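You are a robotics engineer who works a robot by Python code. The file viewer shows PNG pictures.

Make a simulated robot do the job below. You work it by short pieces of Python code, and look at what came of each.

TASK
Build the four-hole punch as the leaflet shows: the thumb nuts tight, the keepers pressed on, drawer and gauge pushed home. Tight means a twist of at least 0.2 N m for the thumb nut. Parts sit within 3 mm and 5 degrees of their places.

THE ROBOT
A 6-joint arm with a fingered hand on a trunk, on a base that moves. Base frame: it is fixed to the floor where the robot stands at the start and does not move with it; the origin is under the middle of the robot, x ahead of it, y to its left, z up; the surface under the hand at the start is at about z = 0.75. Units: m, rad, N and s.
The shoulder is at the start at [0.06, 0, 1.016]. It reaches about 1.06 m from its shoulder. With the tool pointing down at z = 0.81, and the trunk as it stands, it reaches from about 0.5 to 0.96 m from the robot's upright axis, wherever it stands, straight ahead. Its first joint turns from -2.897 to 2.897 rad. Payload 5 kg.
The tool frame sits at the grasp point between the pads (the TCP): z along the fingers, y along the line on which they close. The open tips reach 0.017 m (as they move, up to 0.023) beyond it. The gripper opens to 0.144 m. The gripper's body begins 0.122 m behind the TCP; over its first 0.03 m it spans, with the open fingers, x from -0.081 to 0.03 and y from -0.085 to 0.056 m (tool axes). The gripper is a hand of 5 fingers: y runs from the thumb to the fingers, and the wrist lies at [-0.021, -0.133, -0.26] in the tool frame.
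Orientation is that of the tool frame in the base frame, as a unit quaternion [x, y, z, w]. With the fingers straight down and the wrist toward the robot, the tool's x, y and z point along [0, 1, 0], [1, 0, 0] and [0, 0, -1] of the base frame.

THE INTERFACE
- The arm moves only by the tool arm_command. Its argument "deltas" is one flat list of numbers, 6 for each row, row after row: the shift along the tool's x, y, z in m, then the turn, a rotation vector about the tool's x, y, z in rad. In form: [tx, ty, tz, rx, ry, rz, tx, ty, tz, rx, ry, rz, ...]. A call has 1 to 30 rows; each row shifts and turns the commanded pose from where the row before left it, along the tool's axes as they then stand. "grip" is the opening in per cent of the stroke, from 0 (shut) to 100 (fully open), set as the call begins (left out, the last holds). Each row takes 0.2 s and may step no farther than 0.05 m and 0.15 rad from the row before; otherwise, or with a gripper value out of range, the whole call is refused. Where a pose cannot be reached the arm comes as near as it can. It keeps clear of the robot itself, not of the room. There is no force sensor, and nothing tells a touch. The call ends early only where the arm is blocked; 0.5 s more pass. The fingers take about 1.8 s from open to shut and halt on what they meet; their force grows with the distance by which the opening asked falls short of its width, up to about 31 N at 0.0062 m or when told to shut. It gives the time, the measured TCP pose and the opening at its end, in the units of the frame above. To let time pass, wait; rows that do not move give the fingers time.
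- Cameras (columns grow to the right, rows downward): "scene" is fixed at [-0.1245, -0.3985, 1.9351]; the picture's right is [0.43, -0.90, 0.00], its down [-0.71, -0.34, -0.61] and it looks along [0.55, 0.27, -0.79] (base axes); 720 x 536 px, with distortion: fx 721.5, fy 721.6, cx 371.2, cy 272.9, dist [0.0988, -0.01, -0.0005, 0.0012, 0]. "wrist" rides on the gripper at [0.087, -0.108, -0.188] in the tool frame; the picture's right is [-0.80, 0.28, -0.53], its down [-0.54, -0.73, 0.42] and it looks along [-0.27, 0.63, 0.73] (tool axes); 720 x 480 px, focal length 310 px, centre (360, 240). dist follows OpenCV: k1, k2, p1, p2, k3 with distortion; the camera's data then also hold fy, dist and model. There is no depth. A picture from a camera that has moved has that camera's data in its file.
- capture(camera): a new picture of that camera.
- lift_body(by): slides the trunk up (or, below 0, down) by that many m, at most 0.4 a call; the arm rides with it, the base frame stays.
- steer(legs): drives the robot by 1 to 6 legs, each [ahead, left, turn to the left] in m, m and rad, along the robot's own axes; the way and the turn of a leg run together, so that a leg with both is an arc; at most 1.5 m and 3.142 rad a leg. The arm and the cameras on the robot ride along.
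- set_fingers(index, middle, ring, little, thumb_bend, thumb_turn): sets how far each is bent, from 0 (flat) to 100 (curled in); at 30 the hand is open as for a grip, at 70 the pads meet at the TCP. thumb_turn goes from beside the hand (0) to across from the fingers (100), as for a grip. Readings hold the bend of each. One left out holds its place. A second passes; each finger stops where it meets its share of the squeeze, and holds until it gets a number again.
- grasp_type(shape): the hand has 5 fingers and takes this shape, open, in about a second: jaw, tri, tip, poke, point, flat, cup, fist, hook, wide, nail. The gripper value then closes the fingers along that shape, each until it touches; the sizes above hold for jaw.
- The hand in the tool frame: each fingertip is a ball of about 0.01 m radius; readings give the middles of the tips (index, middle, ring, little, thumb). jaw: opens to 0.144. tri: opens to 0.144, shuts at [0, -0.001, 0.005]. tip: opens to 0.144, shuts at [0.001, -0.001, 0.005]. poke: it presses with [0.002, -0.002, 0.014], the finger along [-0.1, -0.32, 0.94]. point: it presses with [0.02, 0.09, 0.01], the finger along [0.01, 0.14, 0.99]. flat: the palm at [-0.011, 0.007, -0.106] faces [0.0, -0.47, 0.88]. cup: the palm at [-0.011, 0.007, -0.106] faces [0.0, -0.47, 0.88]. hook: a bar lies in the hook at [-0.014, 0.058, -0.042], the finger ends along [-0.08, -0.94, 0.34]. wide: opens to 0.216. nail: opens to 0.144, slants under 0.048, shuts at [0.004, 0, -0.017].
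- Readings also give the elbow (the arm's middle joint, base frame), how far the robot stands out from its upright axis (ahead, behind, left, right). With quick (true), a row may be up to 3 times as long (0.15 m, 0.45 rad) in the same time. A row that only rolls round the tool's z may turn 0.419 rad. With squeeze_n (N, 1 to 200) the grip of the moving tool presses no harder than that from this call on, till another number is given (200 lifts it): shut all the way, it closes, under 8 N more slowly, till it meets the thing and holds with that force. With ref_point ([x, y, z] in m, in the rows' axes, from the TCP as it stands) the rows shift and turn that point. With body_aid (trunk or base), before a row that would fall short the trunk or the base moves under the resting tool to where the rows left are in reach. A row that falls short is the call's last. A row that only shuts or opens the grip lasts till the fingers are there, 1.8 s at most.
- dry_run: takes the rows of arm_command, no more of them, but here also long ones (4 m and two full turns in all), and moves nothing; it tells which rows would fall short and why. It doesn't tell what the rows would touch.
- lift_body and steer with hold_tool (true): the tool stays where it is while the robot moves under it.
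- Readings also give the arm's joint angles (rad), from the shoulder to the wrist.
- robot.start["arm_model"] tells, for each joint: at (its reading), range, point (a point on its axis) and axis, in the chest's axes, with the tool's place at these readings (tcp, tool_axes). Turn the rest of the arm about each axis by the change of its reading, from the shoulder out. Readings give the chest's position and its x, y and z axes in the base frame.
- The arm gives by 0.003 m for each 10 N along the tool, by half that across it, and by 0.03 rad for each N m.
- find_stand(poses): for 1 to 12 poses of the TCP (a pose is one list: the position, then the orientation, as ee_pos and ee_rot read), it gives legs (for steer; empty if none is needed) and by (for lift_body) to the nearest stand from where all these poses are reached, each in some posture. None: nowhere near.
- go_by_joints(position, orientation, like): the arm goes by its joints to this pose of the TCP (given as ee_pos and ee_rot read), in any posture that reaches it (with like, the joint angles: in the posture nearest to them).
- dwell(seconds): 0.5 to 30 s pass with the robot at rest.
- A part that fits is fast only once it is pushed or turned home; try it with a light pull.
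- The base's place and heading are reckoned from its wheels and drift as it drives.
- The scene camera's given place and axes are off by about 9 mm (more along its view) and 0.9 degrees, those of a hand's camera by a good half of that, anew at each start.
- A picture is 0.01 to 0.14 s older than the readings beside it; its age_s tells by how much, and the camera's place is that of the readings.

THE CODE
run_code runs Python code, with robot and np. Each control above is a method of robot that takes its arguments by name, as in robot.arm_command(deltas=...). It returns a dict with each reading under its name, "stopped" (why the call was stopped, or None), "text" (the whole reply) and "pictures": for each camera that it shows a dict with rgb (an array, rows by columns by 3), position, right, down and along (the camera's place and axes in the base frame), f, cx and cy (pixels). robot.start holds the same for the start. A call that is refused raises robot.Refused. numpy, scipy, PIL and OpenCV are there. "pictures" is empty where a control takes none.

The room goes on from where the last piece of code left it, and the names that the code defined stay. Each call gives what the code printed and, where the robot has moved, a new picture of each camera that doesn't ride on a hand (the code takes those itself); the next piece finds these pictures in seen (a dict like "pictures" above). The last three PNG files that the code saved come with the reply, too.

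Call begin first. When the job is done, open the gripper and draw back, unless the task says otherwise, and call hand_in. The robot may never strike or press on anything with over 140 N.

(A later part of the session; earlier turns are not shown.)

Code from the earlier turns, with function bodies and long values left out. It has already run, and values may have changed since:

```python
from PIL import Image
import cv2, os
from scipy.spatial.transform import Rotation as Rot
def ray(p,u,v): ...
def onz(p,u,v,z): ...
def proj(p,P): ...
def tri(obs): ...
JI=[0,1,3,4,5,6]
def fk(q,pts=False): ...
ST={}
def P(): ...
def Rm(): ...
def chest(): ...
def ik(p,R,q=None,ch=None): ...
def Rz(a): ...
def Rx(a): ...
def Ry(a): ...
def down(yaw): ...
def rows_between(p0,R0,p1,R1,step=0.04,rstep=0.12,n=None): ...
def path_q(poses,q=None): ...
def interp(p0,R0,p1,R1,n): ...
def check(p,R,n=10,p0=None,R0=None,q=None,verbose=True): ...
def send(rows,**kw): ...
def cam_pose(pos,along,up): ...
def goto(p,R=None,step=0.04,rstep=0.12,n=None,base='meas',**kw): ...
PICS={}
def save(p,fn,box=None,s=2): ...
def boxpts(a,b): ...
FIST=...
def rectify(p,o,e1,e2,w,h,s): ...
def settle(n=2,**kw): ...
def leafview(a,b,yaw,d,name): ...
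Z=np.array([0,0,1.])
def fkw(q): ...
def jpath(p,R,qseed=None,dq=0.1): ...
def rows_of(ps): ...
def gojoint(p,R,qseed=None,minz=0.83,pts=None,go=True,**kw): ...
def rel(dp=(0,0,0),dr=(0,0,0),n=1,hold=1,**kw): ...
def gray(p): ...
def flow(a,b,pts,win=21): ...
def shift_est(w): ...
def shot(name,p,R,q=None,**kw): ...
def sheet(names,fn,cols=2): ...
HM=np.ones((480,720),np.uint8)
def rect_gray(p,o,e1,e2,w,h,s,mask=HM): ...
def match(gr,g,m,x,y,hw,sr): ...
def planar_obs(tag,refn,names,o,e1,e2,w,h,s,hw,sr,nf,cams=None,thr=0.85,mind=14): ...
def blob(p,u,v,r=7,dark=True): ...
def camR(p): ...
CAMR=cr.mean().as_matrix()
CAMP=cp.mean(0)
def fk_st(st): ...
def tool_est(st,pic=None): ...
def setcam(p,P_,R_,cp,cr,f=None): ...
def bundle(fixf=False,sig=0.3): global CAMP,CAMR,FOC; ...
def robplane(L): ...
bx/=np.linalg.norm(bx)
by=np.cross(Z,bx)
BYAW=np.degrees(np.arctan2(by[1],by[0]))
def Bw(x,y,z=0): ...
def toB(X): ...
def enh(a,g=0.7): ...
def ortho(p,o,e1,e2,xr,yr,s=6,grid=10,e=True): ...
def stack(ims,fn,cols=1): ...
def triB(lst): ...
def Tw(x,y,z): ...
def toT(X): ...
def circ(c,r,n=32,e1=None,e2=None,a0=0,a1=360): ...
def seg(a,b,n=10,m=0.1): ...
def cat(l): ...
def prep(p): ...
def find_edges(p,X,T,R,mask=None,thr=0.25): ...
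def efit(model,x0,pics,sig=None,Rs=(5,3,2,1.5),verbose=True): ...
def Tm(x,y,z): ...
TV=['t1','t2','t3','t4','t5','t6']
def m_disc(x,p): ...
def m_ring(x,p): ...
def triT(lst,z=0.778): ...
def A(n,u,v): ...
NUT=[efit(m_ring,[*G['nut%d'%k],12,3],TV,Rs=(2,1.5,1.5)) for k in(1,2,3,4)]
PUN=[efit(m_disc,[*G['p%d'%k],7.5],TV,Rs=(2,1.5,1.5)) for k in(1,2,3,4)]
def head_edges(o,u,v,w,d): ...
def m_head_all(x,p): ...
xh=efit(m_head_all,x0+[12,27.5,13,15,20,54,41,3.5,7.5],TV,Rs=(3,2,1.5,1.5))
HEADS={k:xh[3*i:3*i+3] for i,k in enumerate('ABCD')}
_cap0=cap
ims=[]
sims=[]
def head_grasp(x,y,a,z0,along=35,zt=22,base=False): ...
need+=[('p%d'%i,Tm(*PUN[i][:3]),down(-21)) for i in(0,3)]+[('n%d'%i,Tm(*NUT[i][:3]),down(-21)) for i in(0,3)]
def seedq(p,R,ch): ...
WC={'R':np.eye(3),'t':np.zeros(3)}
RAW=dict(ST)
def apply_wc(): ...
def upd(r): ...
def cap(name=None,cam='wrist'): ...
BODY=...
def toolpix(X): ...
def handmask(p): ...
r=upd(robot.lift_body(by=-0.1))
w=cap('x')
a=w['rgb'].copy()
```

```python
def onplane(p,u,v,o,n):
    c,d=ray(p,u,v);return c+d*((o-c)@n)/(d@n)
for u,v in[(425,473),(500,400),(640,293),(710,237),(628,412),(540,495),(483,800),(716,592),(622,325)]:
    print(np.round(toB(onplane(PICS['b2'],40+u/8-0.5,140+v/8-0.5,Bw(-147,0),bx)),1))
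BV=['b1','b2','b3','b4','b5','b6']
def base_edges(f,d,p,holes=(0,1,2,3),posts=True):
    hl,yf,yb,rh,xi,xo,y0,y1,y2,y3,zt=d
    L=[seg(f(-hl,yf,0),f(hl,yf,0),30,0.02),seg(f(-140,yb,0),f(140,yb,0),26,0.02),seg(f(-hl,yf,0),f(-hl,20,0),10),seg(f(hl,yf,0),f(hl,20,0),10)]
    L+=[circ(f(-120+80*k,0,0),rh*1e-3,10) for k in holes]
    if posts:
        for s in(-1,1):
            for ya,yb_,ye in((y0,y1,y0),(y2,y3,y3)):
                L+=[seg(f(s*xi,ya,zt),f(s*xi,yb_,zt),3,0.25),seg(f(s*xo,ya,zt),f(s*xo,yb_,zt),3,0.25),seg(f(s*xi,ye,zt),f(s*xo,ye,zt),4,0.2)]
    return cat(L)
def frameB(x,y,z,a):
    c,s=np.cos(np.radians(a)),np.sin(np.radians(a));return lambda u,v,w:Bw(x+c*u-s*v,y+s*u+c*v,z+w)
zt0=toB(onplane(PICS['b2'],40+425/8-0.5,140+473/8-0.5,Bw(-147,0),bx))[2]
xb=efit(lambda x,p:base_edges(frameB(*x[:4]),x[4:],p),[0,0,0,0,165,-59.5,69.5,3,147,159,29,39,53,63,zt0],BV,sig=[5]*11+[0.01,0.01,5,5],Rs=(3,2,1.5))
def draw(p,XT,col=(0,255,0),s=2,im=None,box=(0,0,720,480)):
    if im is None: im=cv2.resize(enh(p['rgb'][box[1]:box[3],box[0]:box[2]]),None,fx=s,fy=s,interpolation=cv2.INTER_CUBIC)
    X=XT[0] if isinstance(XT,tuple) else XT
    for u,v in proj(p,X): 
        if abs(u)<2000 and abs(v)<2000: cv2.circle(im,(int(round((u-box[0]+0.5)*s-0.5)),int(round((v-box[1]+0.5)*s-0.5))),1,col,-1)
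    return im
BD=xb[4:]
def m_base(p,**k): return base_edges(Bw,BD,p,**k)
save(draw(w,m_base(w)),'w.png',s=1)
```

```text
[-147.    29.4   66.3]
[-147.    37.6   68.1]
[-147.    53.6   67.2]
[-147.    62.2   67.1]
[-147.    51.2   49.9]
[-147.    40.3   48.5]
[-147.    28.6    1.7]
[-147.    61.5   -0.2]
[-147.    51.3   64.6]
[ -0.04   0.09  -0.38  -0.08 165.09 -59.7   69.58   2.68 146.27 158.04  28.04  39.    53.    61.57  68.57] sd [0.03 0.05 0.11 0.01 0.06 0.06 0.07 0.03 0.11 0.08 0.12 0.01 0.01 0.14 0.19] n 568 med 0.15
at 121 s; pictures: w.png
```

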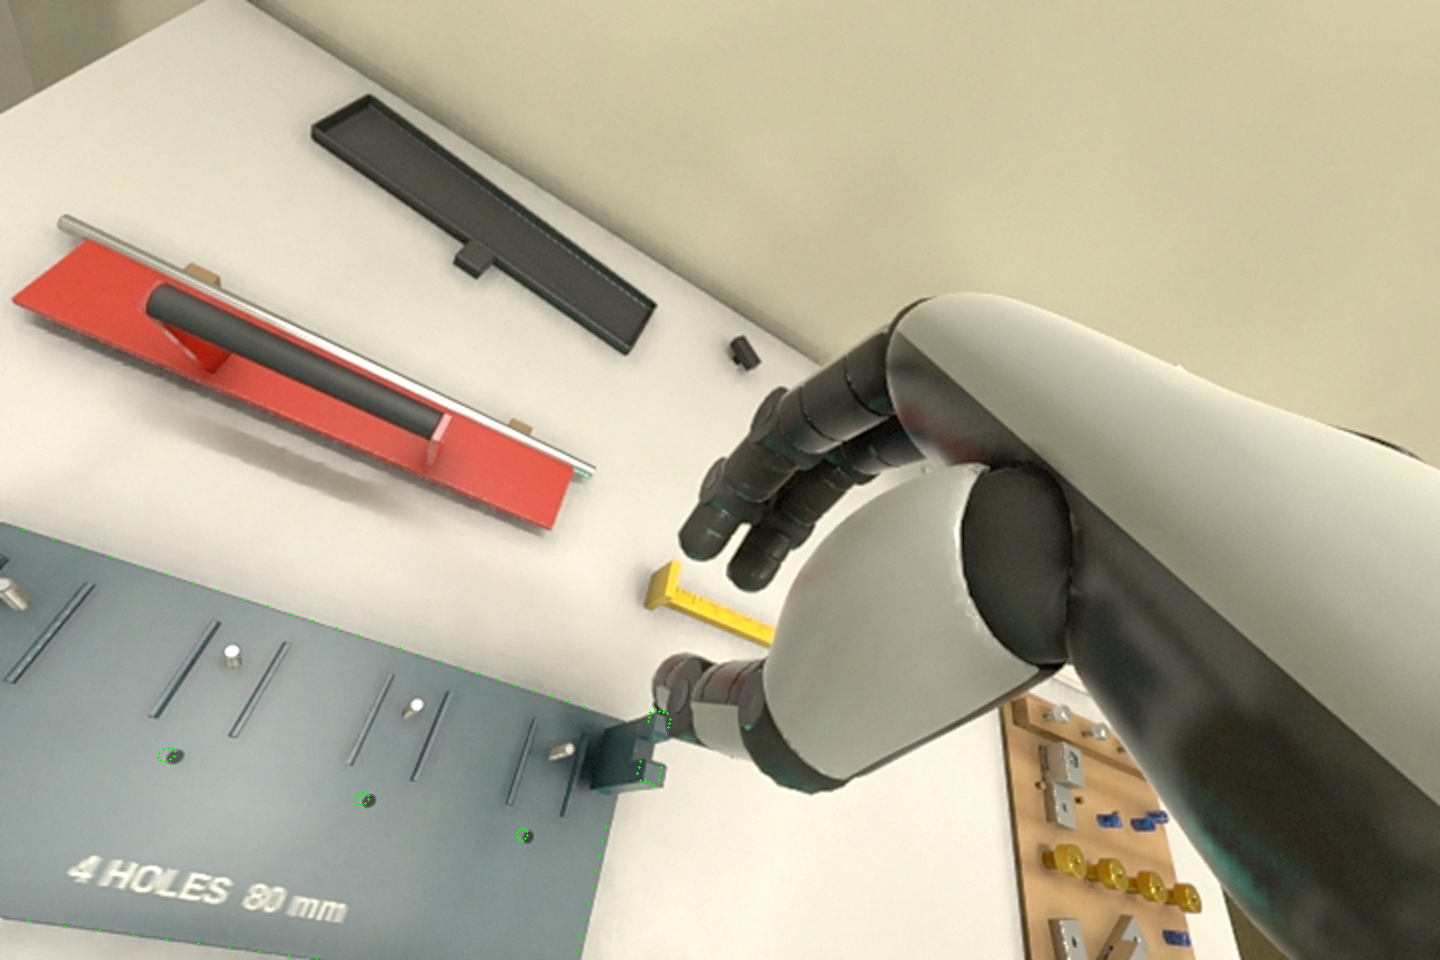

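```python
def prep(p):
    if 'f4' not in p: p['f4']=p['rgb'].astype(np.float32)/16
    return p['f4']
xb=efit(lambda x,p:base_edges(frameB(*x[:4]),x[4:],p),xb,BV,sig=[5]*11+[0.01,0.01,5,5],Rs=(2,1.5));BD=xb[4:]
xh=efit(m_head_all,xh,TV,Rs=(1.5,1.5));HD=xh[12:];HEADS={k:xh[3*i:3*i+3] for i,k in enumerate('ABCD')}
NUT=[efit(m_ring,n,TV,Rs=(1.5,1.5)) for n in NUT]
PUN=[efit(m_disc,n,TV,Rs=(1.5,1.5)) for n in PUN]
def tray_edges(d):
    x0,x1,y0,y1,z,rx0,rx1,ry0,rz=d
    return cat([seg(Tm(x0,y0,z),Tm(x1,y0,z),20,0.03),seg(Tm(x0,y0,z),Tm(x0,100,z),20,0.03),seg(Tm(x1,y0,z),Tm(x1,100,z),20,0.03),seg(Tm(rx0,ry0,rz),Tm(rx1,ry0,rz),20,0.03),seg(Tm(rx0,ry0,z),Tm(rx1,ry0,z),20,0.03)])
TD=efit(lambda x,p:tray_edges(x),[-139.4,110.5,-113.7,155,757.7,-129,100,112,778],TV,sig=[9,9,9,.01,9,.01,.01,9,9],Rs=(4,2,1.5))
TRAY={'nuts':[0,1,2,3],'pun':[0,1,2,3],'heads':list('ABCD')}
def head_world(x,y,a,o=None):
    u=np.cos(np.radians(a))*bx+np.sin(np.radians(a))*by
    return head_edges(Tm(x,y,757.7) if o is None else o,u,np.cross(Z,u),Z,HD)
def m_tray(p,skip=()):
    return cat([tray_edges(TD)]+[m_disc(NUT[k],p) for k in TRAY['nuts'] if ('n',k) not in skip]+[m_disc(PUN[k],p) for k in TRAY['pun'] if ('p',k) not in skip]+[head_world(*HEADS[k]) for k in TRAY['heads'] if k not in skip])
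def xf(XT,R,t): return XT[0]@R.T+t,XT[1]@R.T
def relocalize(pics,mods,Rs=(8,5,3,2,1.5),full=False):
    c=np.array(ST['chest position']);c[2]=0.77
    def Rt(x):
        R=Rot.from_rotvec(np.radians([x[4],x[5],x[3]])).as_matrix();return R,c-R@c+x[:3]*1e-3
    M={id(p):m(p) for p,m in zip(pics,mods)}
    def model(x,p):
        R,t=Rt(x);return xf(M[id(p)],R.T,-R.T@t)
    x=efit(model,np.zeros(6),pics,sig=[20,20,0.3,2,.01,.01],Rs=Rs)
    R,t=Rt(x);WC['t']=R@WC['t']+t;WC['R']=R@WC['R'];apply_wc()
    for p in pics: p['Pe']=R@p['Pe']+t;p['Re']=R@p['Re'];setcam(p,p['Pe'],p['Re'],CAMP,CAMR,FOC)
    return x
def localize(p,XT,Rs=(3,2,1.5),sp=0.5,sr=0.07,verbose=True):
    c=p['Pe']
    def Rt(x):
        R=Rot.from_rotvec(np.radians(x[3:])).as_matrix();return R,c-R@c+x[:3]*1e-3
    setcam(p,p['Pe'],p['Re'],CAMP,CAMR,FOC)
    def model(x,p):
        R,t=Rt(x);return xf(XT,R.T,-R.T@t)
    x=efit(model,np.zeros(6),[p],sig=[sp]*3+[sr]*3,Rs=Rs,verbose=verbose)
    R,t=Rt(x);setcam(p,R@p['Pe']+t,R@p['Re'],CAMP,CAMR,FOC);return x
TRI=np.vstack([boxpts([-0.025,-0.045,-0.03],[0.025,0.045,0.017]),boxpts([-0.082,-0.094,-0.184],[0.034,0.08,-0.045]),FIST[8:]])
FIST0=FIST;FIST=TRI
w1=PICS['x']
w2=shot('x2',[0.52,-0.36,0.88],down(-45))
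relocalize([w1,w2],[m_base,m_tray])
stack([draw(w1,m_base(w1),s=1),draw(w2,m_tray(w2),s=1)],'a.png',2)
```

```text
[ -0.04   0.08  -0.34  -0.08 165.1  -59.67  69.61   2.74 146.29 158.07  28.05  39.    53.    61.61  68.57] sd [0.03 0.05 0.11 0.01 0.06 0.06 0.07 0.03 0.11 0.08 0.12 0.01 0.01 0.14 0.19] n 568 med 0.15
[ -99.91  -51.09  -80.6    -8.85  -39.23 -142.31   40.2   -73.12    1.99  -84.61   50.79   87.72   12.07   27.09   12.73   14.73   19.26   52.81   40.87
    3.74    7.7 ] sd [0.04 0.05 0.09 0.03 0.03 0.05 0.04 0.03 0.06 0.03 0.04 0.07 0.07 0.07 0.01 0.04 0.04 0.06 0.05 0.02 0.02] n 1497 med 0.15
[-104.75    5.7   786.16   11.8     3.35] sd [0.06 0.05 0.16 0.04 0.05] n 190 med 0.32
[-44.8    5.62 785.62  11.75   3.58] sd [0.04 0.04 0.13 0.03 0.04] n 252 med 0.22
[ 15.19   5.54 785.95  11.8    3.46] sd [0.04 0.05 0.16 0.03 0.04] n 252 med 0.25
[ 75.13   5.51 785.72  11.76   3.51] sd [0.05 0.06 0.21 0.03 0.05] n 210 med 0.16
[-104.34  125.22  800.09    7.6 ] sd [0.08 0.12 0.18 0.04] n 140 med 0.19
[-44.61 125.45 799.67   7.66] sd [0.06 0.13 0.18 0.04] n 167 med 0.15
[ 15.23 125.41 799.62   7.66] sd [0.06 0.14 0.2  0.05] n 125 med 0.17
[ 75.01 125.28 799.69   7.69] sd [0.09 0.17 0.23 0.05] n 112 med 0.17
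[-139.84  110.05 -114.21  155.    757.84 -129.    100.    114.03  775.38] sd [0.05 0.07 0.08 0.01 0.13 0.01 0.01 0.08 0.17] n 393 med 0.10
n 17 minz 0.863 leaf 0.098 [ 1.0966  0.2759  0.      1.6497  0.1379  0.7184 -0.703 ]
t 125.0 at [ 0.5222 -0.3599  0.8792] err mm [ 2.2  0.1 -0.8] deg [-0.09  0.21  0.18] [1.089, 0.278, 0.0, 1.649, 0.129, 0.716, -0.693]
[ 2.36  2.49  0.96  0.15 -0.01 -0.01] sd [0.06 0.06 0.13 0.01 0.01 0.01] n 571 med 0.21
at 126 s; pictures: scene, a.png
```

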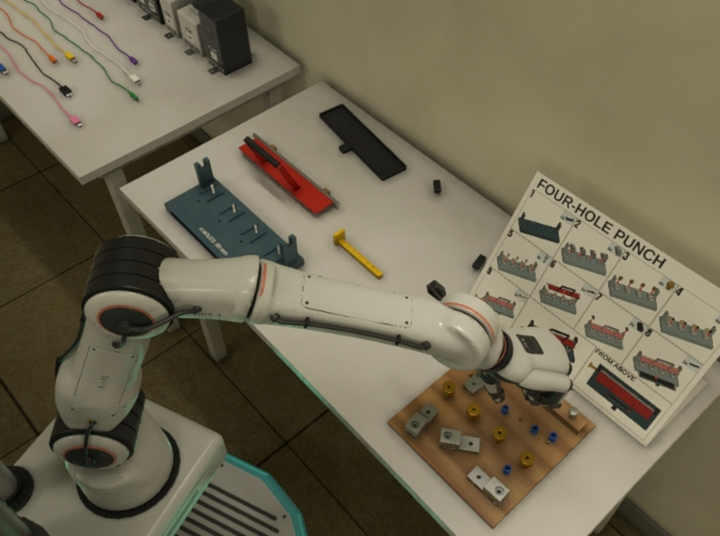

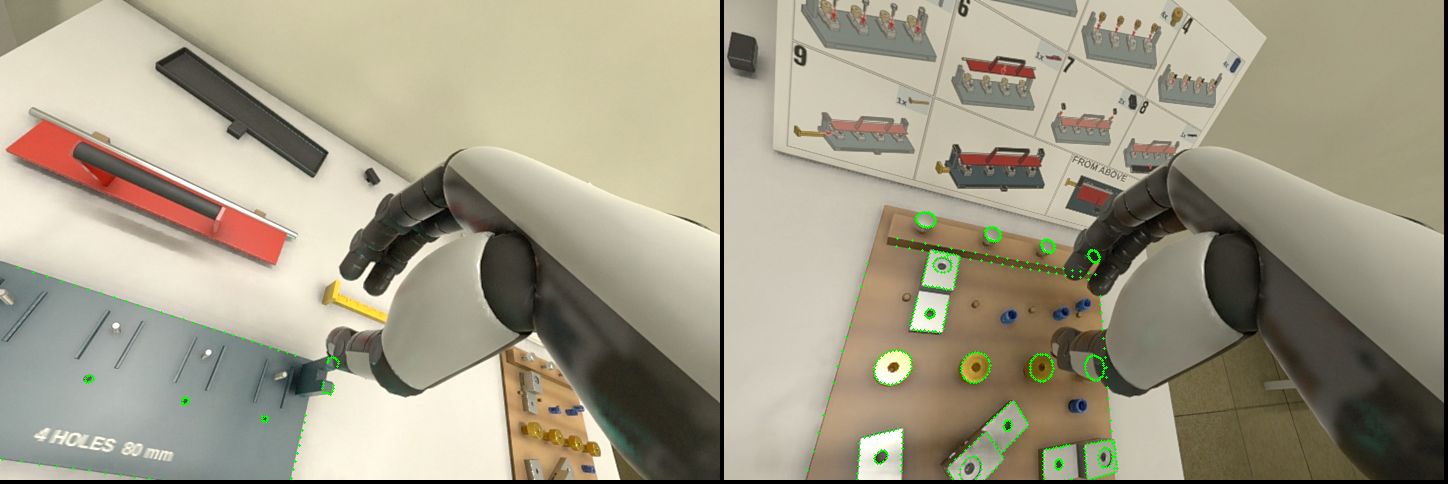

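```python
def est(): return tool_est(ST)
def perr(p,R,Pc,Rc): return (np.array(p)-Pc),Rot.from_matrix(R@Rc.T).as_rotvec()
def step(dp,drv=(0,0,0),st=0.03,rs=0.12,n=None,hold=1,**kw):
    R=est()[1];rows=rows_between(np.zeros(3),R,np.array(dp,float),Rot.from_rotvec(drv).as_matrix()@R,st,rs,n)
    return send(rows+[np.zeros(6)]*hold,**kw)
def moveto(p,R,st=0.03,rs=0.12,**kw):
    dp,dr=perr(p,R,*est());return step(dp,dr,st,rs,**kw)
def fine(p,R,mod=None,tol=0.5,tolz=0.8,tolr=0.35,it=8,gain=0.8,verbose=True):
    for i in range(it):
        if mod:
            w=cap('cur');localize(w,mod(w),verbose=False);Pc,Rc=w['Pt'],w['Rt']
        else: Pc,Rc=est()
        dp,dr=perr(p,R,Pc,Rc)
        ok=np.linalg.norm(dp[:2])*1e3<tol and abs(dp[2])*1e3<tolz and np.degrees(np.linalg.norm(dr))<tolr
        if ok or i==it-1: break
        step(dp*gain,dr*gain)
    if verbose: print('fine',i,'err',np.round(-dp*1e3,2),np.round(-np.degrees(dr),2),'vis-est',np.round((Pc-est()[0])*1e3,1),'t',ST['t'])
    return Pc,Rc
def tips(): return (np.array(ST['fingertips'])*1e3).round(1)[[0,1,4]].tolist()
def view(p,fn='w.png',XT=None,box=(200,170,480,420),s=5):
    im=draw(p,XT if XT is not None else np.zeros((0,3)),s=s,box=box);Image.fromarray(im).save(fn);return im
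pg,Rg=head_grasp(*HEADS['B'],757.7)
gojoint(pg+[0,0,0.12],down(-100),minz=0.83)
gojoint(pg+[0,0,0.07],Rg,minz=0.81)
fine(pg+[0,0,0.03],Rg,m_tray,tol=0.8) if moveto(pg+[0,0,0.03],Rg) else 0
w=PICS['cur'];save(draw(w,m_tray(w)),'w.png',s=1)
```

```text
n 18 minz 0.851 leaf 0.136 [ 0.885   0.0182  0.      1.9172 -0.9163  1.0076  0.9392]
t 130.3 at [ 0.4442 -0.283   0.9004] err mm [-2.6  0.9  0.7] deg [-0.14 -0.23  0.05] [0.894, 0.012, 0.0, 1.925, -0.911, 0.997, 0.937]
n 10 minz 0.833 leaf 0.182 [ 0.8105  0.4326  0.      1.5077 -1.1593  1.8678  1.5708]
t 133.4 at [ 0.4469 -0.2852  0.8498] err mm [ 0.1 -1.3  0.1] deg [0.11 0.33 0.03] [0.812, 0.435, 0.0, 1.504, -1.164, 1.871, 1.567]
fine 4 err [-0.05  0.69 -0.43] [ 0.06 -0.16 -0.2 ] vis-est [ 0.8 -0.   0.7] t 136.7
at 137 s; pictures: scene, w.png
```

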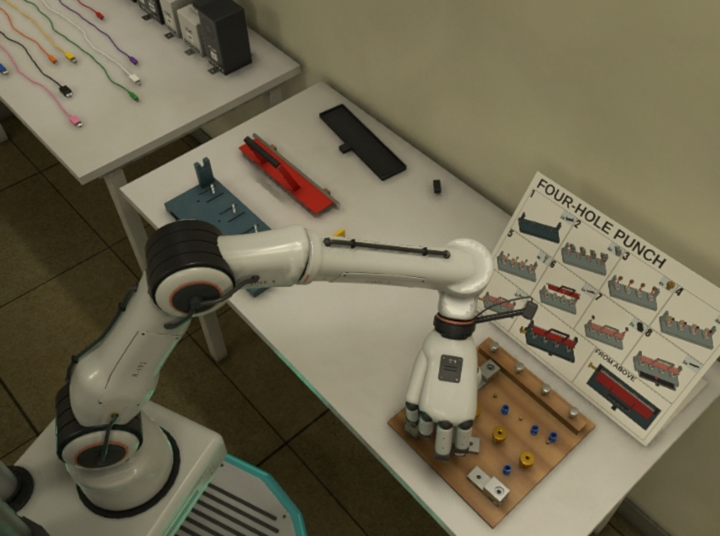

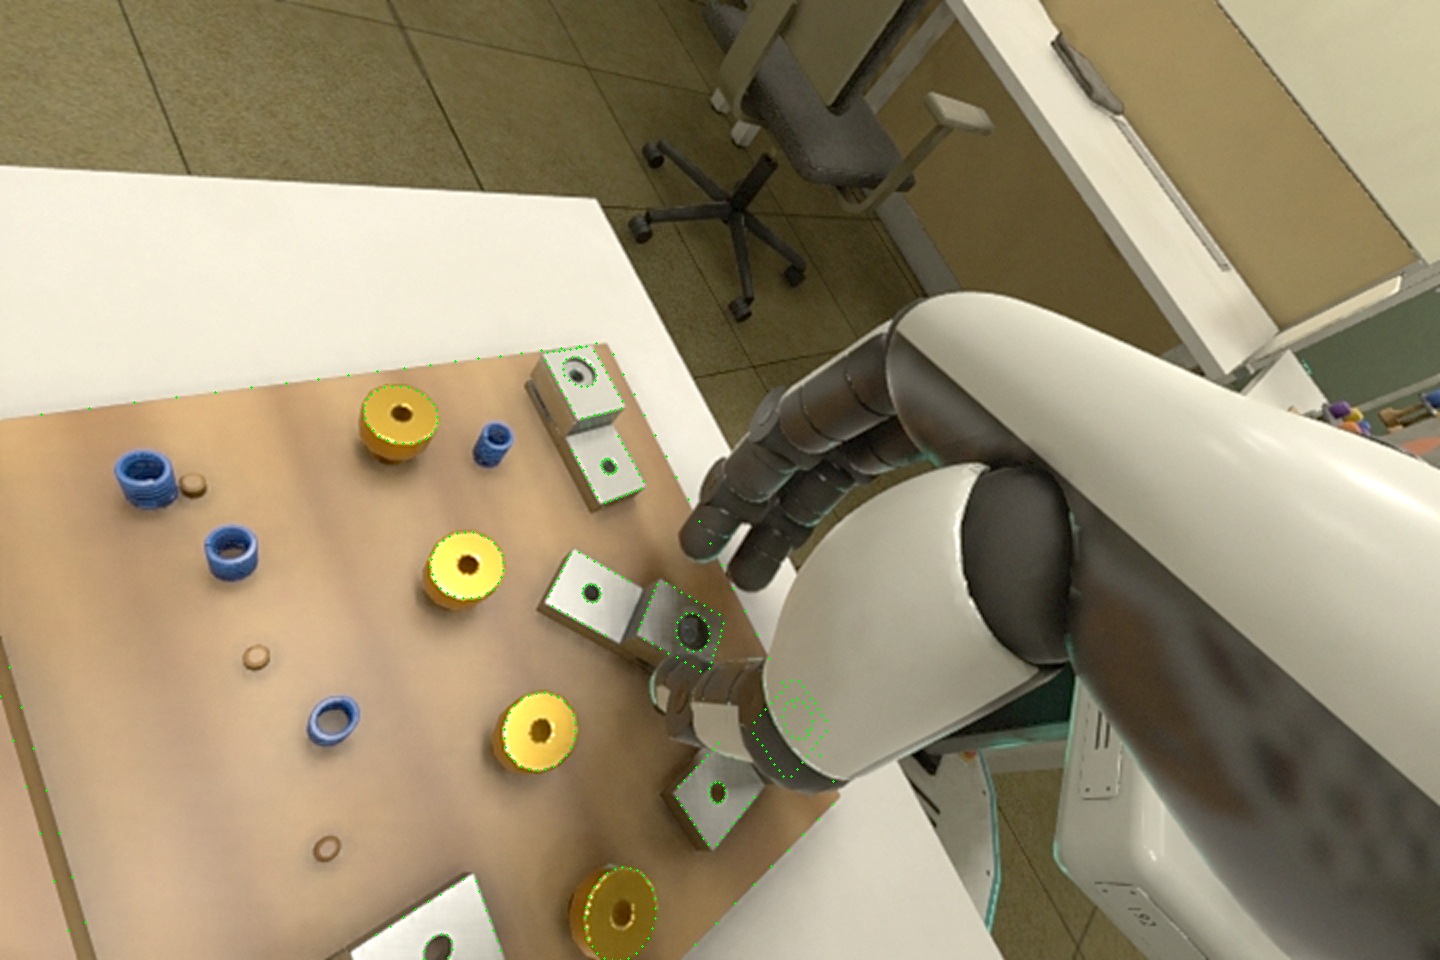

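```python
step([0,0,-0.03],st=0.01)
fine(pg,Rg,m_tray,tol=0.8)
w0=PICS['cur']
settle(1,grip=0);settle(3);print(ST['gripper_width'],tips(),ST['bend'])
w=cap('g');localize(w,m_tray(w,skip=('B',)))
print((w['Pt']-pg)*1e3)
stack([view(w0,XT=head_world(*HEADS['B']),box=(240,220,420,380),s=4),view(w,XT=head_world(*HEADS['B']),box=(240,220,420,380),s=4)],'w.png',2)
```

```text
fine 0 err [-0.22 -0.5  -0.56] [ 0.07 -0.17 -0.2 ] vis-est [0.7 0.  0.4] t 138.0
0.0207 [[12.2, 19.7, 4.8], [-12.0, 20.1, 5.1], [-0.2, -20.4, 4.4]] [65.0, 65.0, 100.0, 100.0, 64.0, 100.0]
[ 0.34  0.61 -0.02  0.   -0.02 -0.17] sd [0.03 0.03 0.07 0.03 0.04 0.02] n 275 med 0.19
[-0.0975 -0.3572 -0.8879]
at 140 s; pictures: scene, w.png
```

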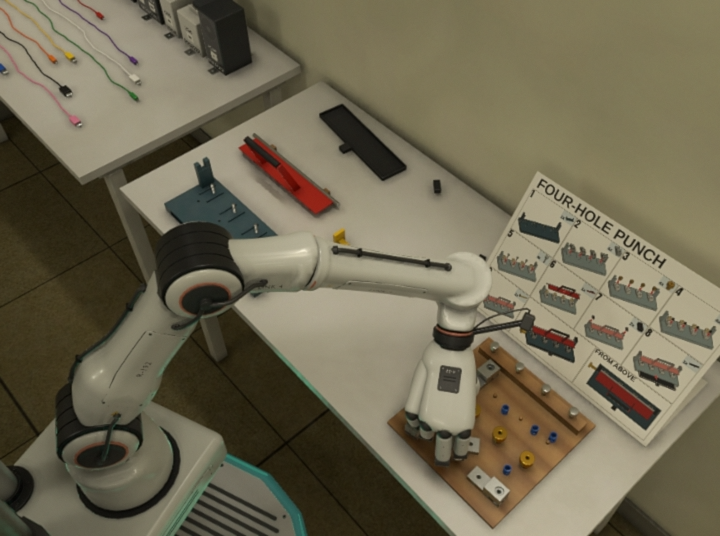

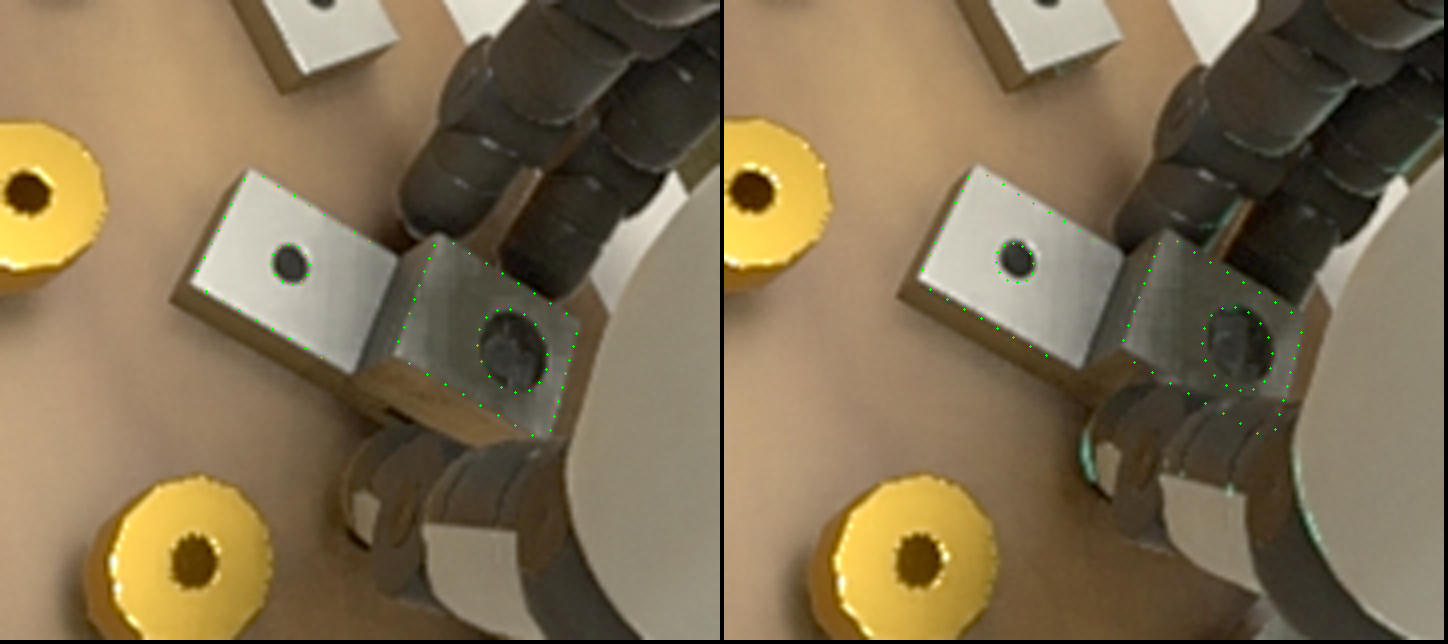

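```python
def head_pose_world(x,y,a):
    u=np.cos(np.radians(a))*bx+np.sin(np.radians(a))*by
    return Tm(x,y,757.7),np.stack([u,np.cross(Z,u),Z],1)
def to_tool(w,o,Ro): return w['Rt'].T@(o-w['Pt']),w['Rt'].T@Ro
def held_fit(w,H,edges,sig,piv=np.array([0,0,0.005]),Rs=(5,3,2,1.5),verbose=True):
    o0,R0=H
    def pose(x):
        dR=Rot.from_rotvec(np.radians(x[3:])).as_matrix();return piv+dR@(o0-piv)+x[:3]*1e-3,dR@R0
    def model(x,p):
        o,R=pose(x);return edges(p['Pt']+p['Rt']@o,p['Rt']@R,p)
    x=efit(model,np.zeros(6),[w],sig=sig,Rs=Rs,verbose=verbose)
    return pose(x),model(x,w)
def head_e(o,R,p):
    f=lambda a,b,c:o+1e-3*(R@[a,b,c]);hw=HD[2];L0=HD[3]
    ex_=[seg(f(-L0,-hw,0.3),f(-L0,hw,0.3),6)]
    s=np.sign((p['position']-o)@R[:,1]);ex_.append(seg(f(-L0,s*hw,0.3),f(15,s*hw,0.3),6))
    return cat([head_edges(o,*R.T,HD)]+ex_)
H0=to_tool(w,*head_pose_world(*HEADS['B']))
H0,XT=held_fit(w,H0,head_e,[0.5,1.5,0.3,0.5,0.3,1.5])
step([0,0,0.06],st=0.01,hold=2)
w=cap('g2');H,XT=held_fit(w,H0,head_e,[0.3,0.5,0.4,1.5,3,1.5]);print(ST['gripper_width'],H[0]*1e3,H[1])
view(w,XT=XT,box=(240,220,420,380),s=6)
TRAY['heads'].remove('B')
```

```text
[-0.    0.93 -0.14  0.15  0.04 -0.32] sd [0.09 0.27 0.27 0.38 0.25 0.37] n 55 med 0.08
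[ 0.01 -0.02  0.01  0.49 -0.06 -0.01] sd [0.1  0.26 0.33 0.52 0.49 0.39] n 54 med 0.07
0.0207 [34.6889  0.3    20.9883] [[-1.      0.009   0.0001]
 [ 0.009   0.9999  0.0081]
 [-0.      0.0081 -1.    ]]
at 142 s; pictures: scene, w.png
```

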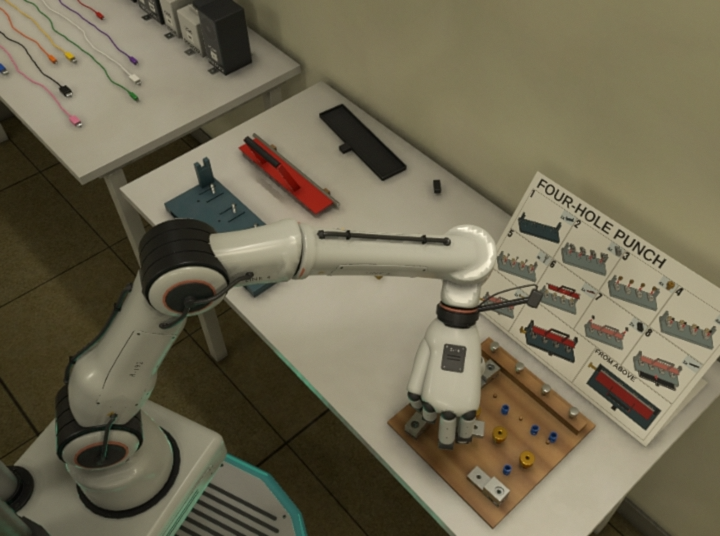

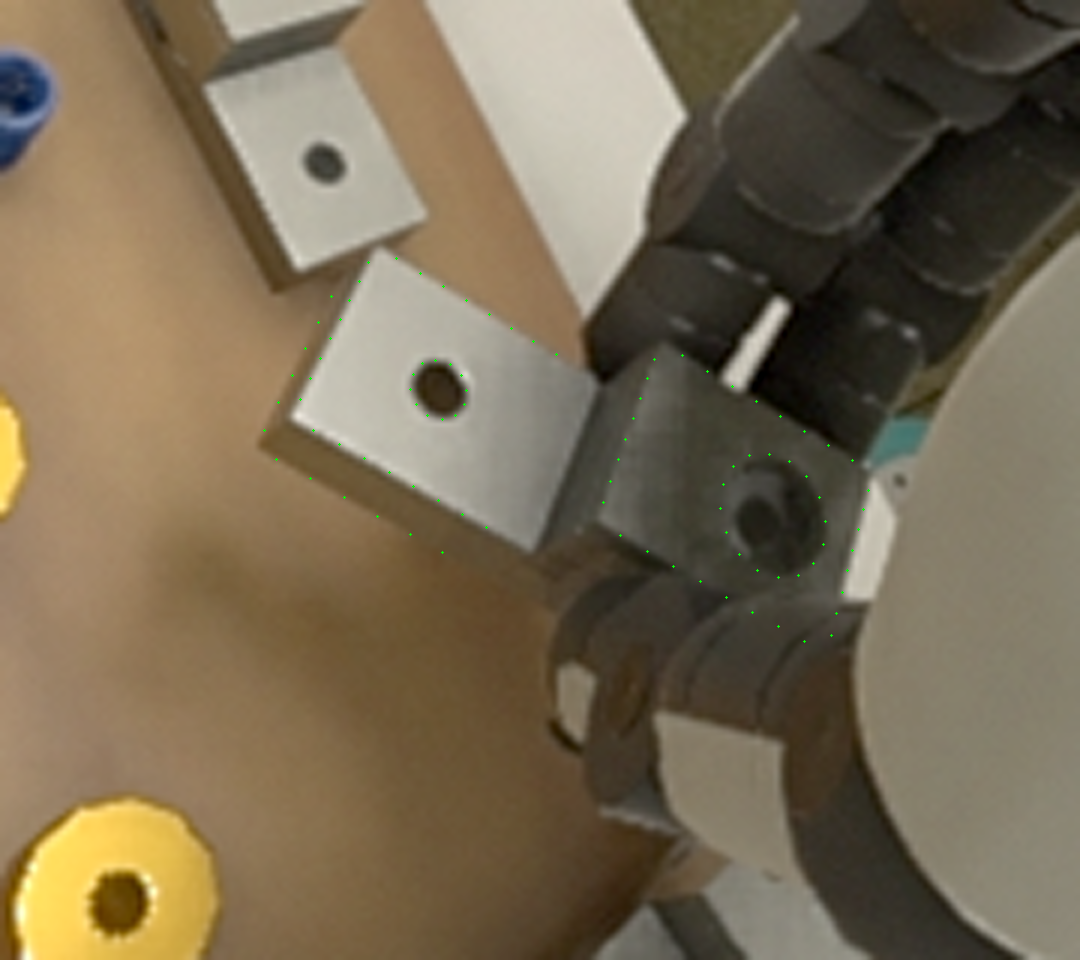

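```python
def tool_for(H,o,Ro):
    R=Ro@H[1].T;return o-R@H[0],R
RHB=np.stack([-by,bx,Z],1)
step([0,0,0.05])
pt,Rt_=tool_for(H,Bw(40,41,0),RHB)
gojoint([0.56,0.0,0.92],down(-111),minz=0.86)
gojoint(pt+[0,0,0.12],Rt_,minz=0.87)
moveto(pt+[0,0,0.05],Rt_,st=0.015)
w=cap('h');localize(w,m_base(w));save(draw(w,m_base(w)),'w.png',s=1)
```

```text
n 9 minz 0.874 leaf 0.191 [ 0.1474 -0.0464  0.      1.9366 -1.1684  1.7384  1.404 ]
t 145.6 at [0.5564 0.0012 0.9182] err mm [-3.6  1.2 -1.8] deg [-0.17  0.37  0.06] [0.15, -0.049, 0.0, 1.946, -1.169, 1.737, 1.401]
n 9 minz 0.897 leaf 1.000 [-0.394   0.3919  0.      1.4109 -1.2831  2.2704  1.527 ]
t 147.8 at [0.6723 0.2846 0.9141] err mm [ 0.3 -1.1 -0.1] deg [-0.43  0.22  0.07] [-0.394, 0.393, 0.0, 1.41, -1.293, 2.278, 1.52]
[ 0.97  0.28 -0.63  0.   -0.04 -0.03] sd [0.12 0.14 0.17 0.06 0.06 0.04] n 75 med 0.16
at 150 s; pictures: scene, w.png
```

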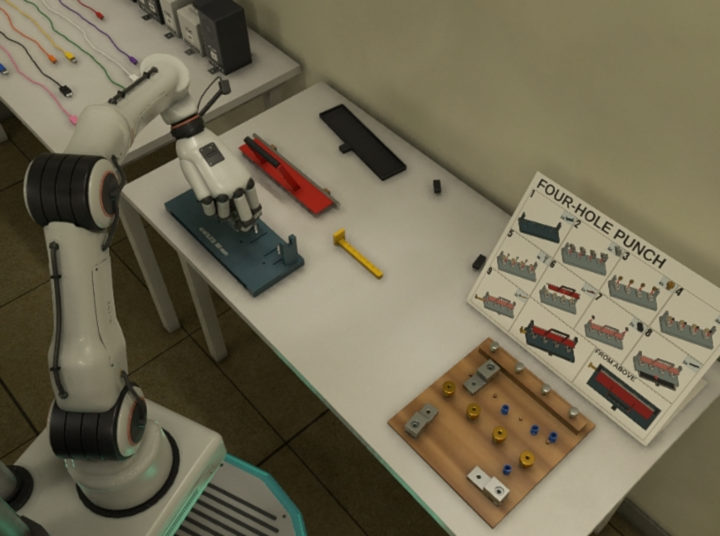

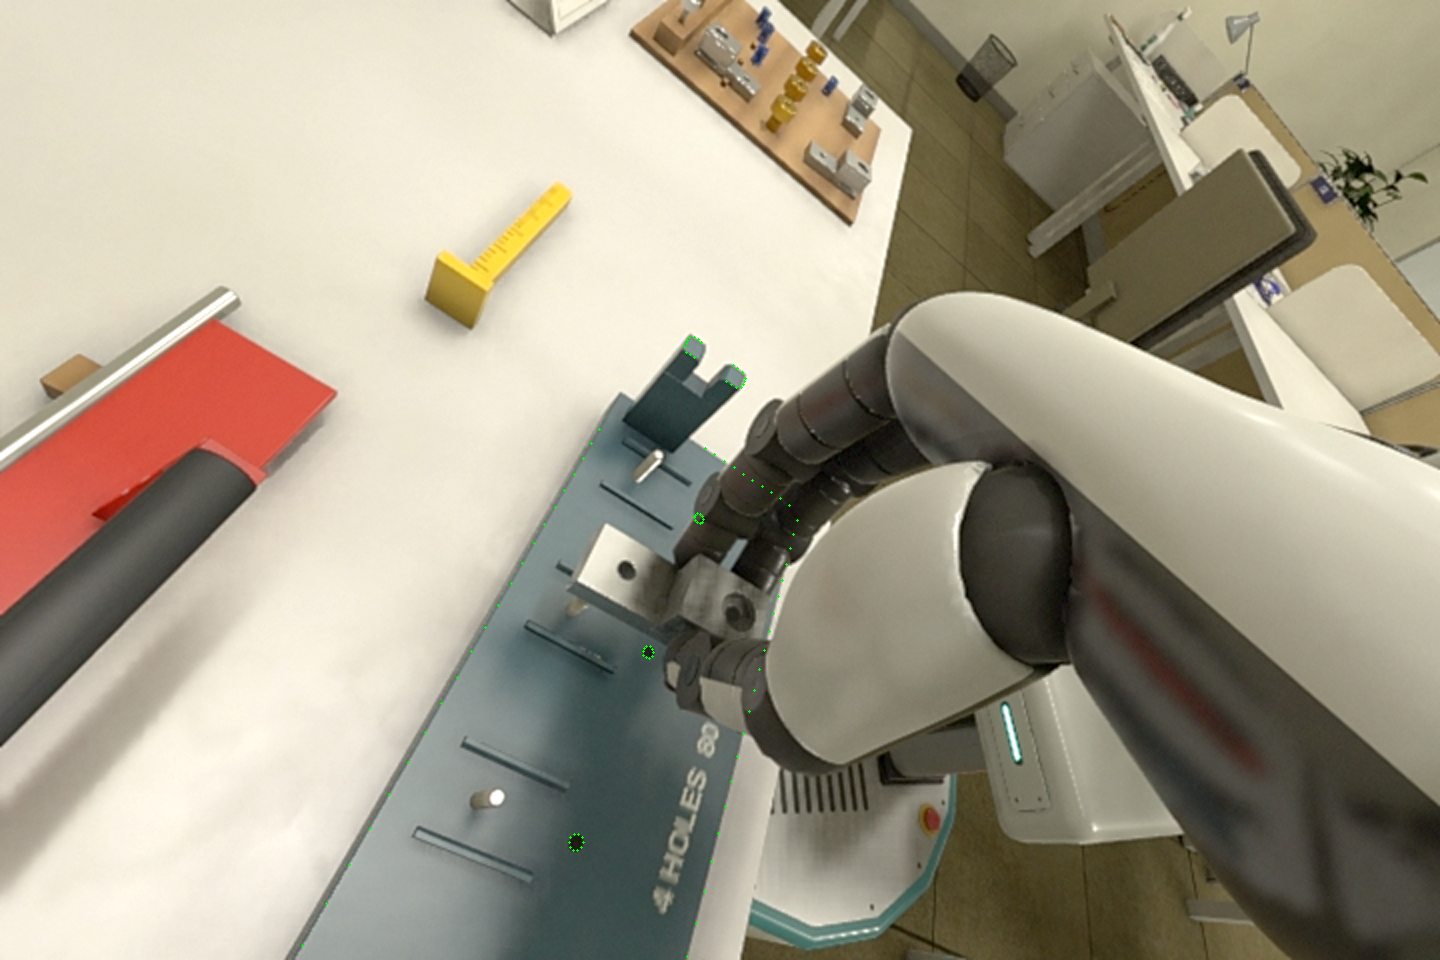

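```python
BASE={'holes':[0,1,2,3],'studs':[0,1,2,3],'posts':True,'heads':[],'nuts':[]}
BF=[0.,0.,0.,0.]  # base pose correction in B frame
def fB(): return frameB(xb[0]+BF[0],xb[1]+BF[1],xb[2]+BF[2],xb[3]+BF[3])
def m_base(p,skip=()):
    f=fB();hl,yf,yb,rh,xi,xo,y0,y1,y2,y3,zt=BD;c=toB(p['position']);zb=-22.7
    L=[]
    if c[1]>yf+3: L.append(seg(f(-hl,yf,0),f(hl,yf,0),40,0.02))
    z=0 if c[1]<yb else zb;L.append(seg(f(-140,yb,z),f(140,yb,z),36,0.02))
    for s in(-1,1):
        z=0 if s*c[0]<hl else zb;L.append(seg(f(s*hl,yf,z),f(s*hl,20,z),12))
        if BASE['posts']:
            for ya,yb_,ye in((y0,y1,y0),(y2,y3,y3)):
                L+=[seg(f(s*xi,ya,zt),f(s*xi,yb_,zt),3,0.25),seg(f(s*xo,ya,zt),f(s*xo,yb_,zt),3,0.25),seg(f(s*xi,ye,zt),f(s*xo,ye,zt),4,0.2)]
    L+=[circ(f(-120+80*k,0,0),rh*1e-3,14) for k in BASE['holes'] if k not in skip]
    for k in BASE['heads']:
        if k not in skip: L.append(head_edges(*HPOS[k],HD))
    return cat(L)
HPOS={}
def maskout(p,X,grow=4):
    h=cv2.convexHull(proj(p,X).astype(np.float32)).round().astype(np.int32);m=p['mask'].copy()
    cv2.fillPoly(m,[h],0);cv2.polylines(m,[h],True,0,2*grow);p['mask']=m
HBOX=boxpts([-15,-13,0],[53,13,27])*1e-3
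def held_world(w,H): return w['Pt']+w['Rt']@H[0],w['Rt']@H[1]
def loc_held(w,H,box,mod,verbose=False,**k):
    m0=w['mask'];o,R=held_world(w,H);maskout(w,o+box@R.T);x=localize(w,mod(w),verbose=verbose,**k);w['mask']=m0;return x
loc_held(w,H,HBOX,lambda p:m_base(p,skip=(2,)),True)
f=fB()
XT=cat([m_base(w)]+[circ(f(-120+80*k,41,25.5),0.003,12) for k in range(4)]+[circ(f(-120+80*k,41,0),0.003,12) for k in range(4)])
view(w,XT=XT,box=(170,150,400,450),s=4)
```

```text
[ 0.43  0.29 -1.42 -0.06 -0.   -0.09] sd [0.12 0.14 0.16 0.06 0.06 0.04] n 81 med 0.10
at 150 s; pictures: w.png
```

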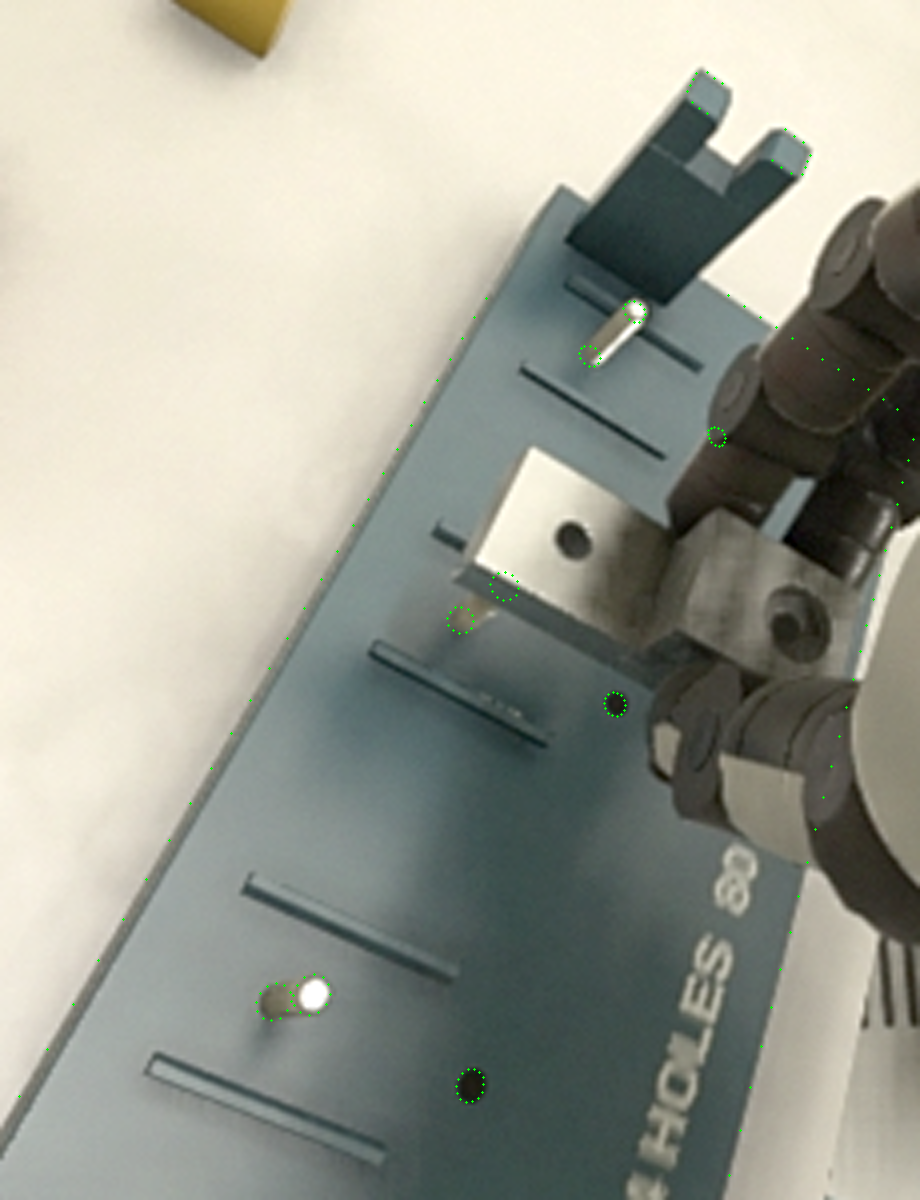

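```python
def base_model(p,f,d,skip=(),st=None):
    st=st or BASE
    hl,yf,yb,rh,xi,xo,y0,y1,y2,y3,zt,zb,ys,zs,rs,zh=d;c=toB(p['position'])
    L=[]
    if c[1]>yf+3: L.append(seg(f(-hl,yf,0),f(hl,yf,0),40,0.02))
    z=0 if c[1]<yb else zb;L.append(seg(f(-140,yb,z),f(140,yb,z),36,0.02))
    for s in(-1,1):
        z=0 if s*c[0]<hl else zb;L.append(seg(f(s*hl,yf,z),f(s*hl,20,z),12))
        if st['posts']:
            for ya,yb_,ye in((y0,y1,y0),(y2,y3,y3)):
                L+=[seg(f(s*xi,ya,zt),f(s*xi,yb_,zt),3,0.25),seg(f(s*xo,ya,zt),f(s*xo,yb_,zt),3,0.25),seg(f(s*xi,ye,zt),f(s*xo,ye,zt),4,0.2)]
    L+=[circ(f(-120+80*k,0,zh),rh*1e-3,14) for k in st['holes'] if k not in skip]
    L+=[circ(f(-120+80*k,ys,zs),rs*1e-3,12) for k in st['studs'] if k not in skip]
    return L
def joint_fit(model,x0,sig,pics,Rs=(2,1.5),sp=0.5,sr=0.07):
    pics=[PICS[n] if isinstance(n,str) else n for n in pics];n0=len(x0);idx={id(p):i for i,p in enumerate(pics)}
    for p in pics: setcam(p,p['Pe'],p['Re'],CAMP,CAMR,FOC)
    def Rt(x,p):
        d=x[n0+6*idx[id(p)]:][:6];R=Rot.from_rotvec(np.radians(d[3:])).as_matrix();return R,p['Pe']-R@p['Pe']+d[:3]*1e-3
    def m(x,p):
        R,t=Rt(x,p);return xf(model(x[:n0],p),R.T,-R.T@t)
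    x=efit(m,np.r_[x0,np.zeros(6*len(pics))],pics,sig=np.r_[sig,([sp]*3+[sr]*3)*len(pics)],Rs=Rs,verbose=False)
    for p in pics:
        R,t=Rt(x,p);setcam(p,R@p['Pe']+t,R@p['Re'],CAMP,CAMR,FOC)
    print(np.round(x[:n0],2));print(np.round(x[n0:].reshape(-1,6),2))
    return x[:n0]
wh=PICS['h'];m0=wh['mask'];o,R=held_world(wh,H);maskout(wh,o+HBOX@R.T)
x=joint_fit(lambda x,p:cat(base_model(p,frameB(*x[:4]),x[4:])),np.r_[xb,-21,41,25.5,2.8,0.2],[3]*11+[.01,.01,3,3,5,1,2,1,0.5],BV+['x','h'])
xb=x;BD=x[4:]
def m_base(p,skip=()):
    return cat(base_model(p,fB(),BD,skip)+[head_edges(*HPOS[k],HD) for k in BASE['heads'] if k not in skip])
view(wh,XT=m_base(wh),box=(170,150,400,450),s=4)
```

```text
[ -0.09  -0.16  -0.07  -0.04 164.92 -59.87  69.9    2.76 146.07 157.8   28.15  39.    53.    61.8   68.85 -20.8   40.97  26.87   2.08   1.02]
[[ 0.2   0.65  0.87  0.03 -0.01  0.02]
 [ 0.18 -0.48  0.1  -0.03 -0.02  0.04]
 [ 0.11  0.04  0.29 -0.01 -0.03 -0.01]
 [-0.49 -0.08 -0.02 -0.03  0.06  0.  ]
 [ 0.21  0.17  0.35 -0.01  0.    0.01]
 [ 0.09 -0.02  0.35 -0.03  0.01  0.05]
 [-0.6  -0.63 -0.97 -0.07  0.05 -0.02]
 [ 0.32  0.36 -0.97  0.   -0.02 -0.06]]
at 150 s; pictures: w.png
```

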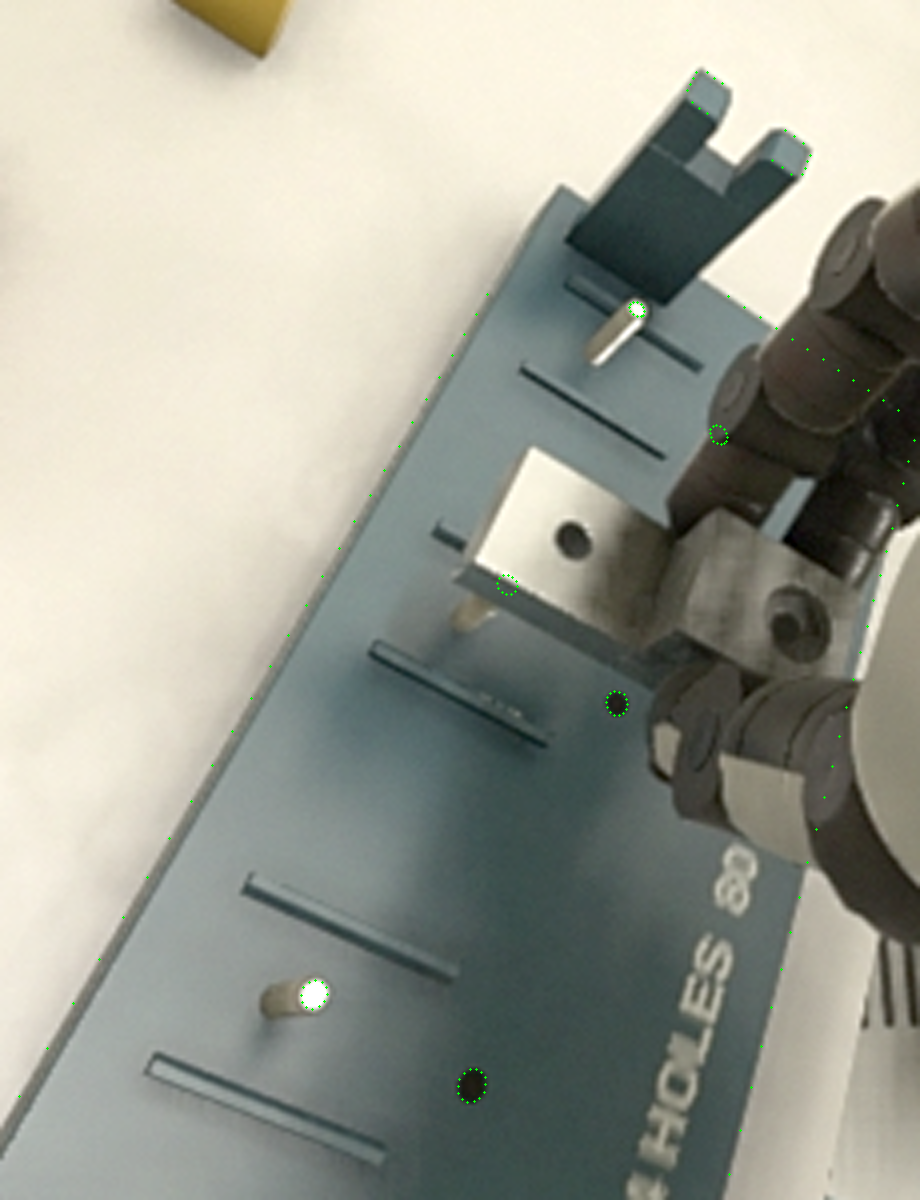

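```python
def fBR(): 
    f=fB();o=f(0,0,0);return np.stack([(f(1000,0,0)-o),(f(0,1000,0)-o),Z],1)
def servo(H,box,o_t,R_t,mod,tol=0.35,tolz=1.0,tolr=0.4,it=10,gain=0.7,refit=None,verbose=True):
    for i in range(it):
        w=cap('cur');loc_held(w,H,box,mod)
        o,R=held_world(w,H);dp=o_t-o;dr=Rot.from_matrix(R_t@R.T).as_rotvec()
        ok=np.linalg.norm(dp[:2])*1e3<tol and abs(dp[2])*1e3<tolz and np.degrees(np.linalg.norm(dr))<tolr
        if ok or i==it-1: break
        g=1 if np.linalg.norm(dp)>0.003 else gain
        step(g*(dp+np.cross(dr,w['Pt']-o)),g*dr,st=0.01)
    if verbose: print('servo',i,'err B',np.round(-np.array([dp@bx,dp@by,dp[2]])*1e3,2),np.round(-np.degrees(dr),2),'t',ST['t'])
    return w
def head_state(H,k,sig=[0.5,0.5,1,1.5,3,1.5]):
    w=cap('cur');loc_held(w,H,HBOX,lambda p:m_base(p,skip=(k,)))
    H2,XT=held_fit(w,H,head_e,sig,verbose=False);o,R=held_world(w,H2);t=fB()(-120+80*k,41,0)
    d=o-t;print('head rel',np.round(np.array([d@bx,d@by,d[2]])*1e3,2),'tilt',np.round(np.degrees(Rot.from_matrix(R@(fBR()@np.array([[0,-1,0],[1,0,0],[0,0,1.]]).T).T).as_rotvec()),2),'inhand',np.round((H2[0]-H[0])*1e3,2),np.round(np.degrees(Rot.from_matrix(H2[1]@H[1].T).as_rotvec()),2))
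    return w,H2,XT
RHB=fBR()@np.array([[0,-1,0],[1,0,0],[0,0,1.]]).T
k=2;mod=lambda p:m_base(p,skip=(k,))
w,H,XT=head_state(H,k,[0.3,0.3,0.3,0.5,0.5,0.5])
servo(H,HBOX,fB()(40,41,30),RHB,mod)
for i in range(3):
    step([0,0,-0.003]);w,H2,XT=head_state(H,k)
view(w,XT=XT,box=(240,220,420,380),s=6)
```

```text
head rel [-3.3   0.52 50.77] tilt [ 0.11 -0.22  0.27] inhand [-0.25 -0.21 -0.01] [-0.09  0.01 -0.26]
servo 3 err B [ 0.06 -0.21 -0.56] [-0.    0.11  0.27] t 152.2
head rel [-0.34  0.23 26.52] tilt [0.06 0.1  0.35] inhand [ 0.06 -0.16 -0.17] [ 0.03 -0.02 -0.07]
head rel [-0.05  0.77 23.7 ] tilt [0.11 0.28 0.29] inhand [-0.02 -0.12 -0.04] [ 0.01 -0.19  0.  ]
head rel [ 0.28  0.01 20.17] tilt [0.06 0.01 0.39] inhand [ 0.07 -0.23 -0.12] [ 0.04  0.02 -0.14]
at 154 s; pictures: scene, w.png
```

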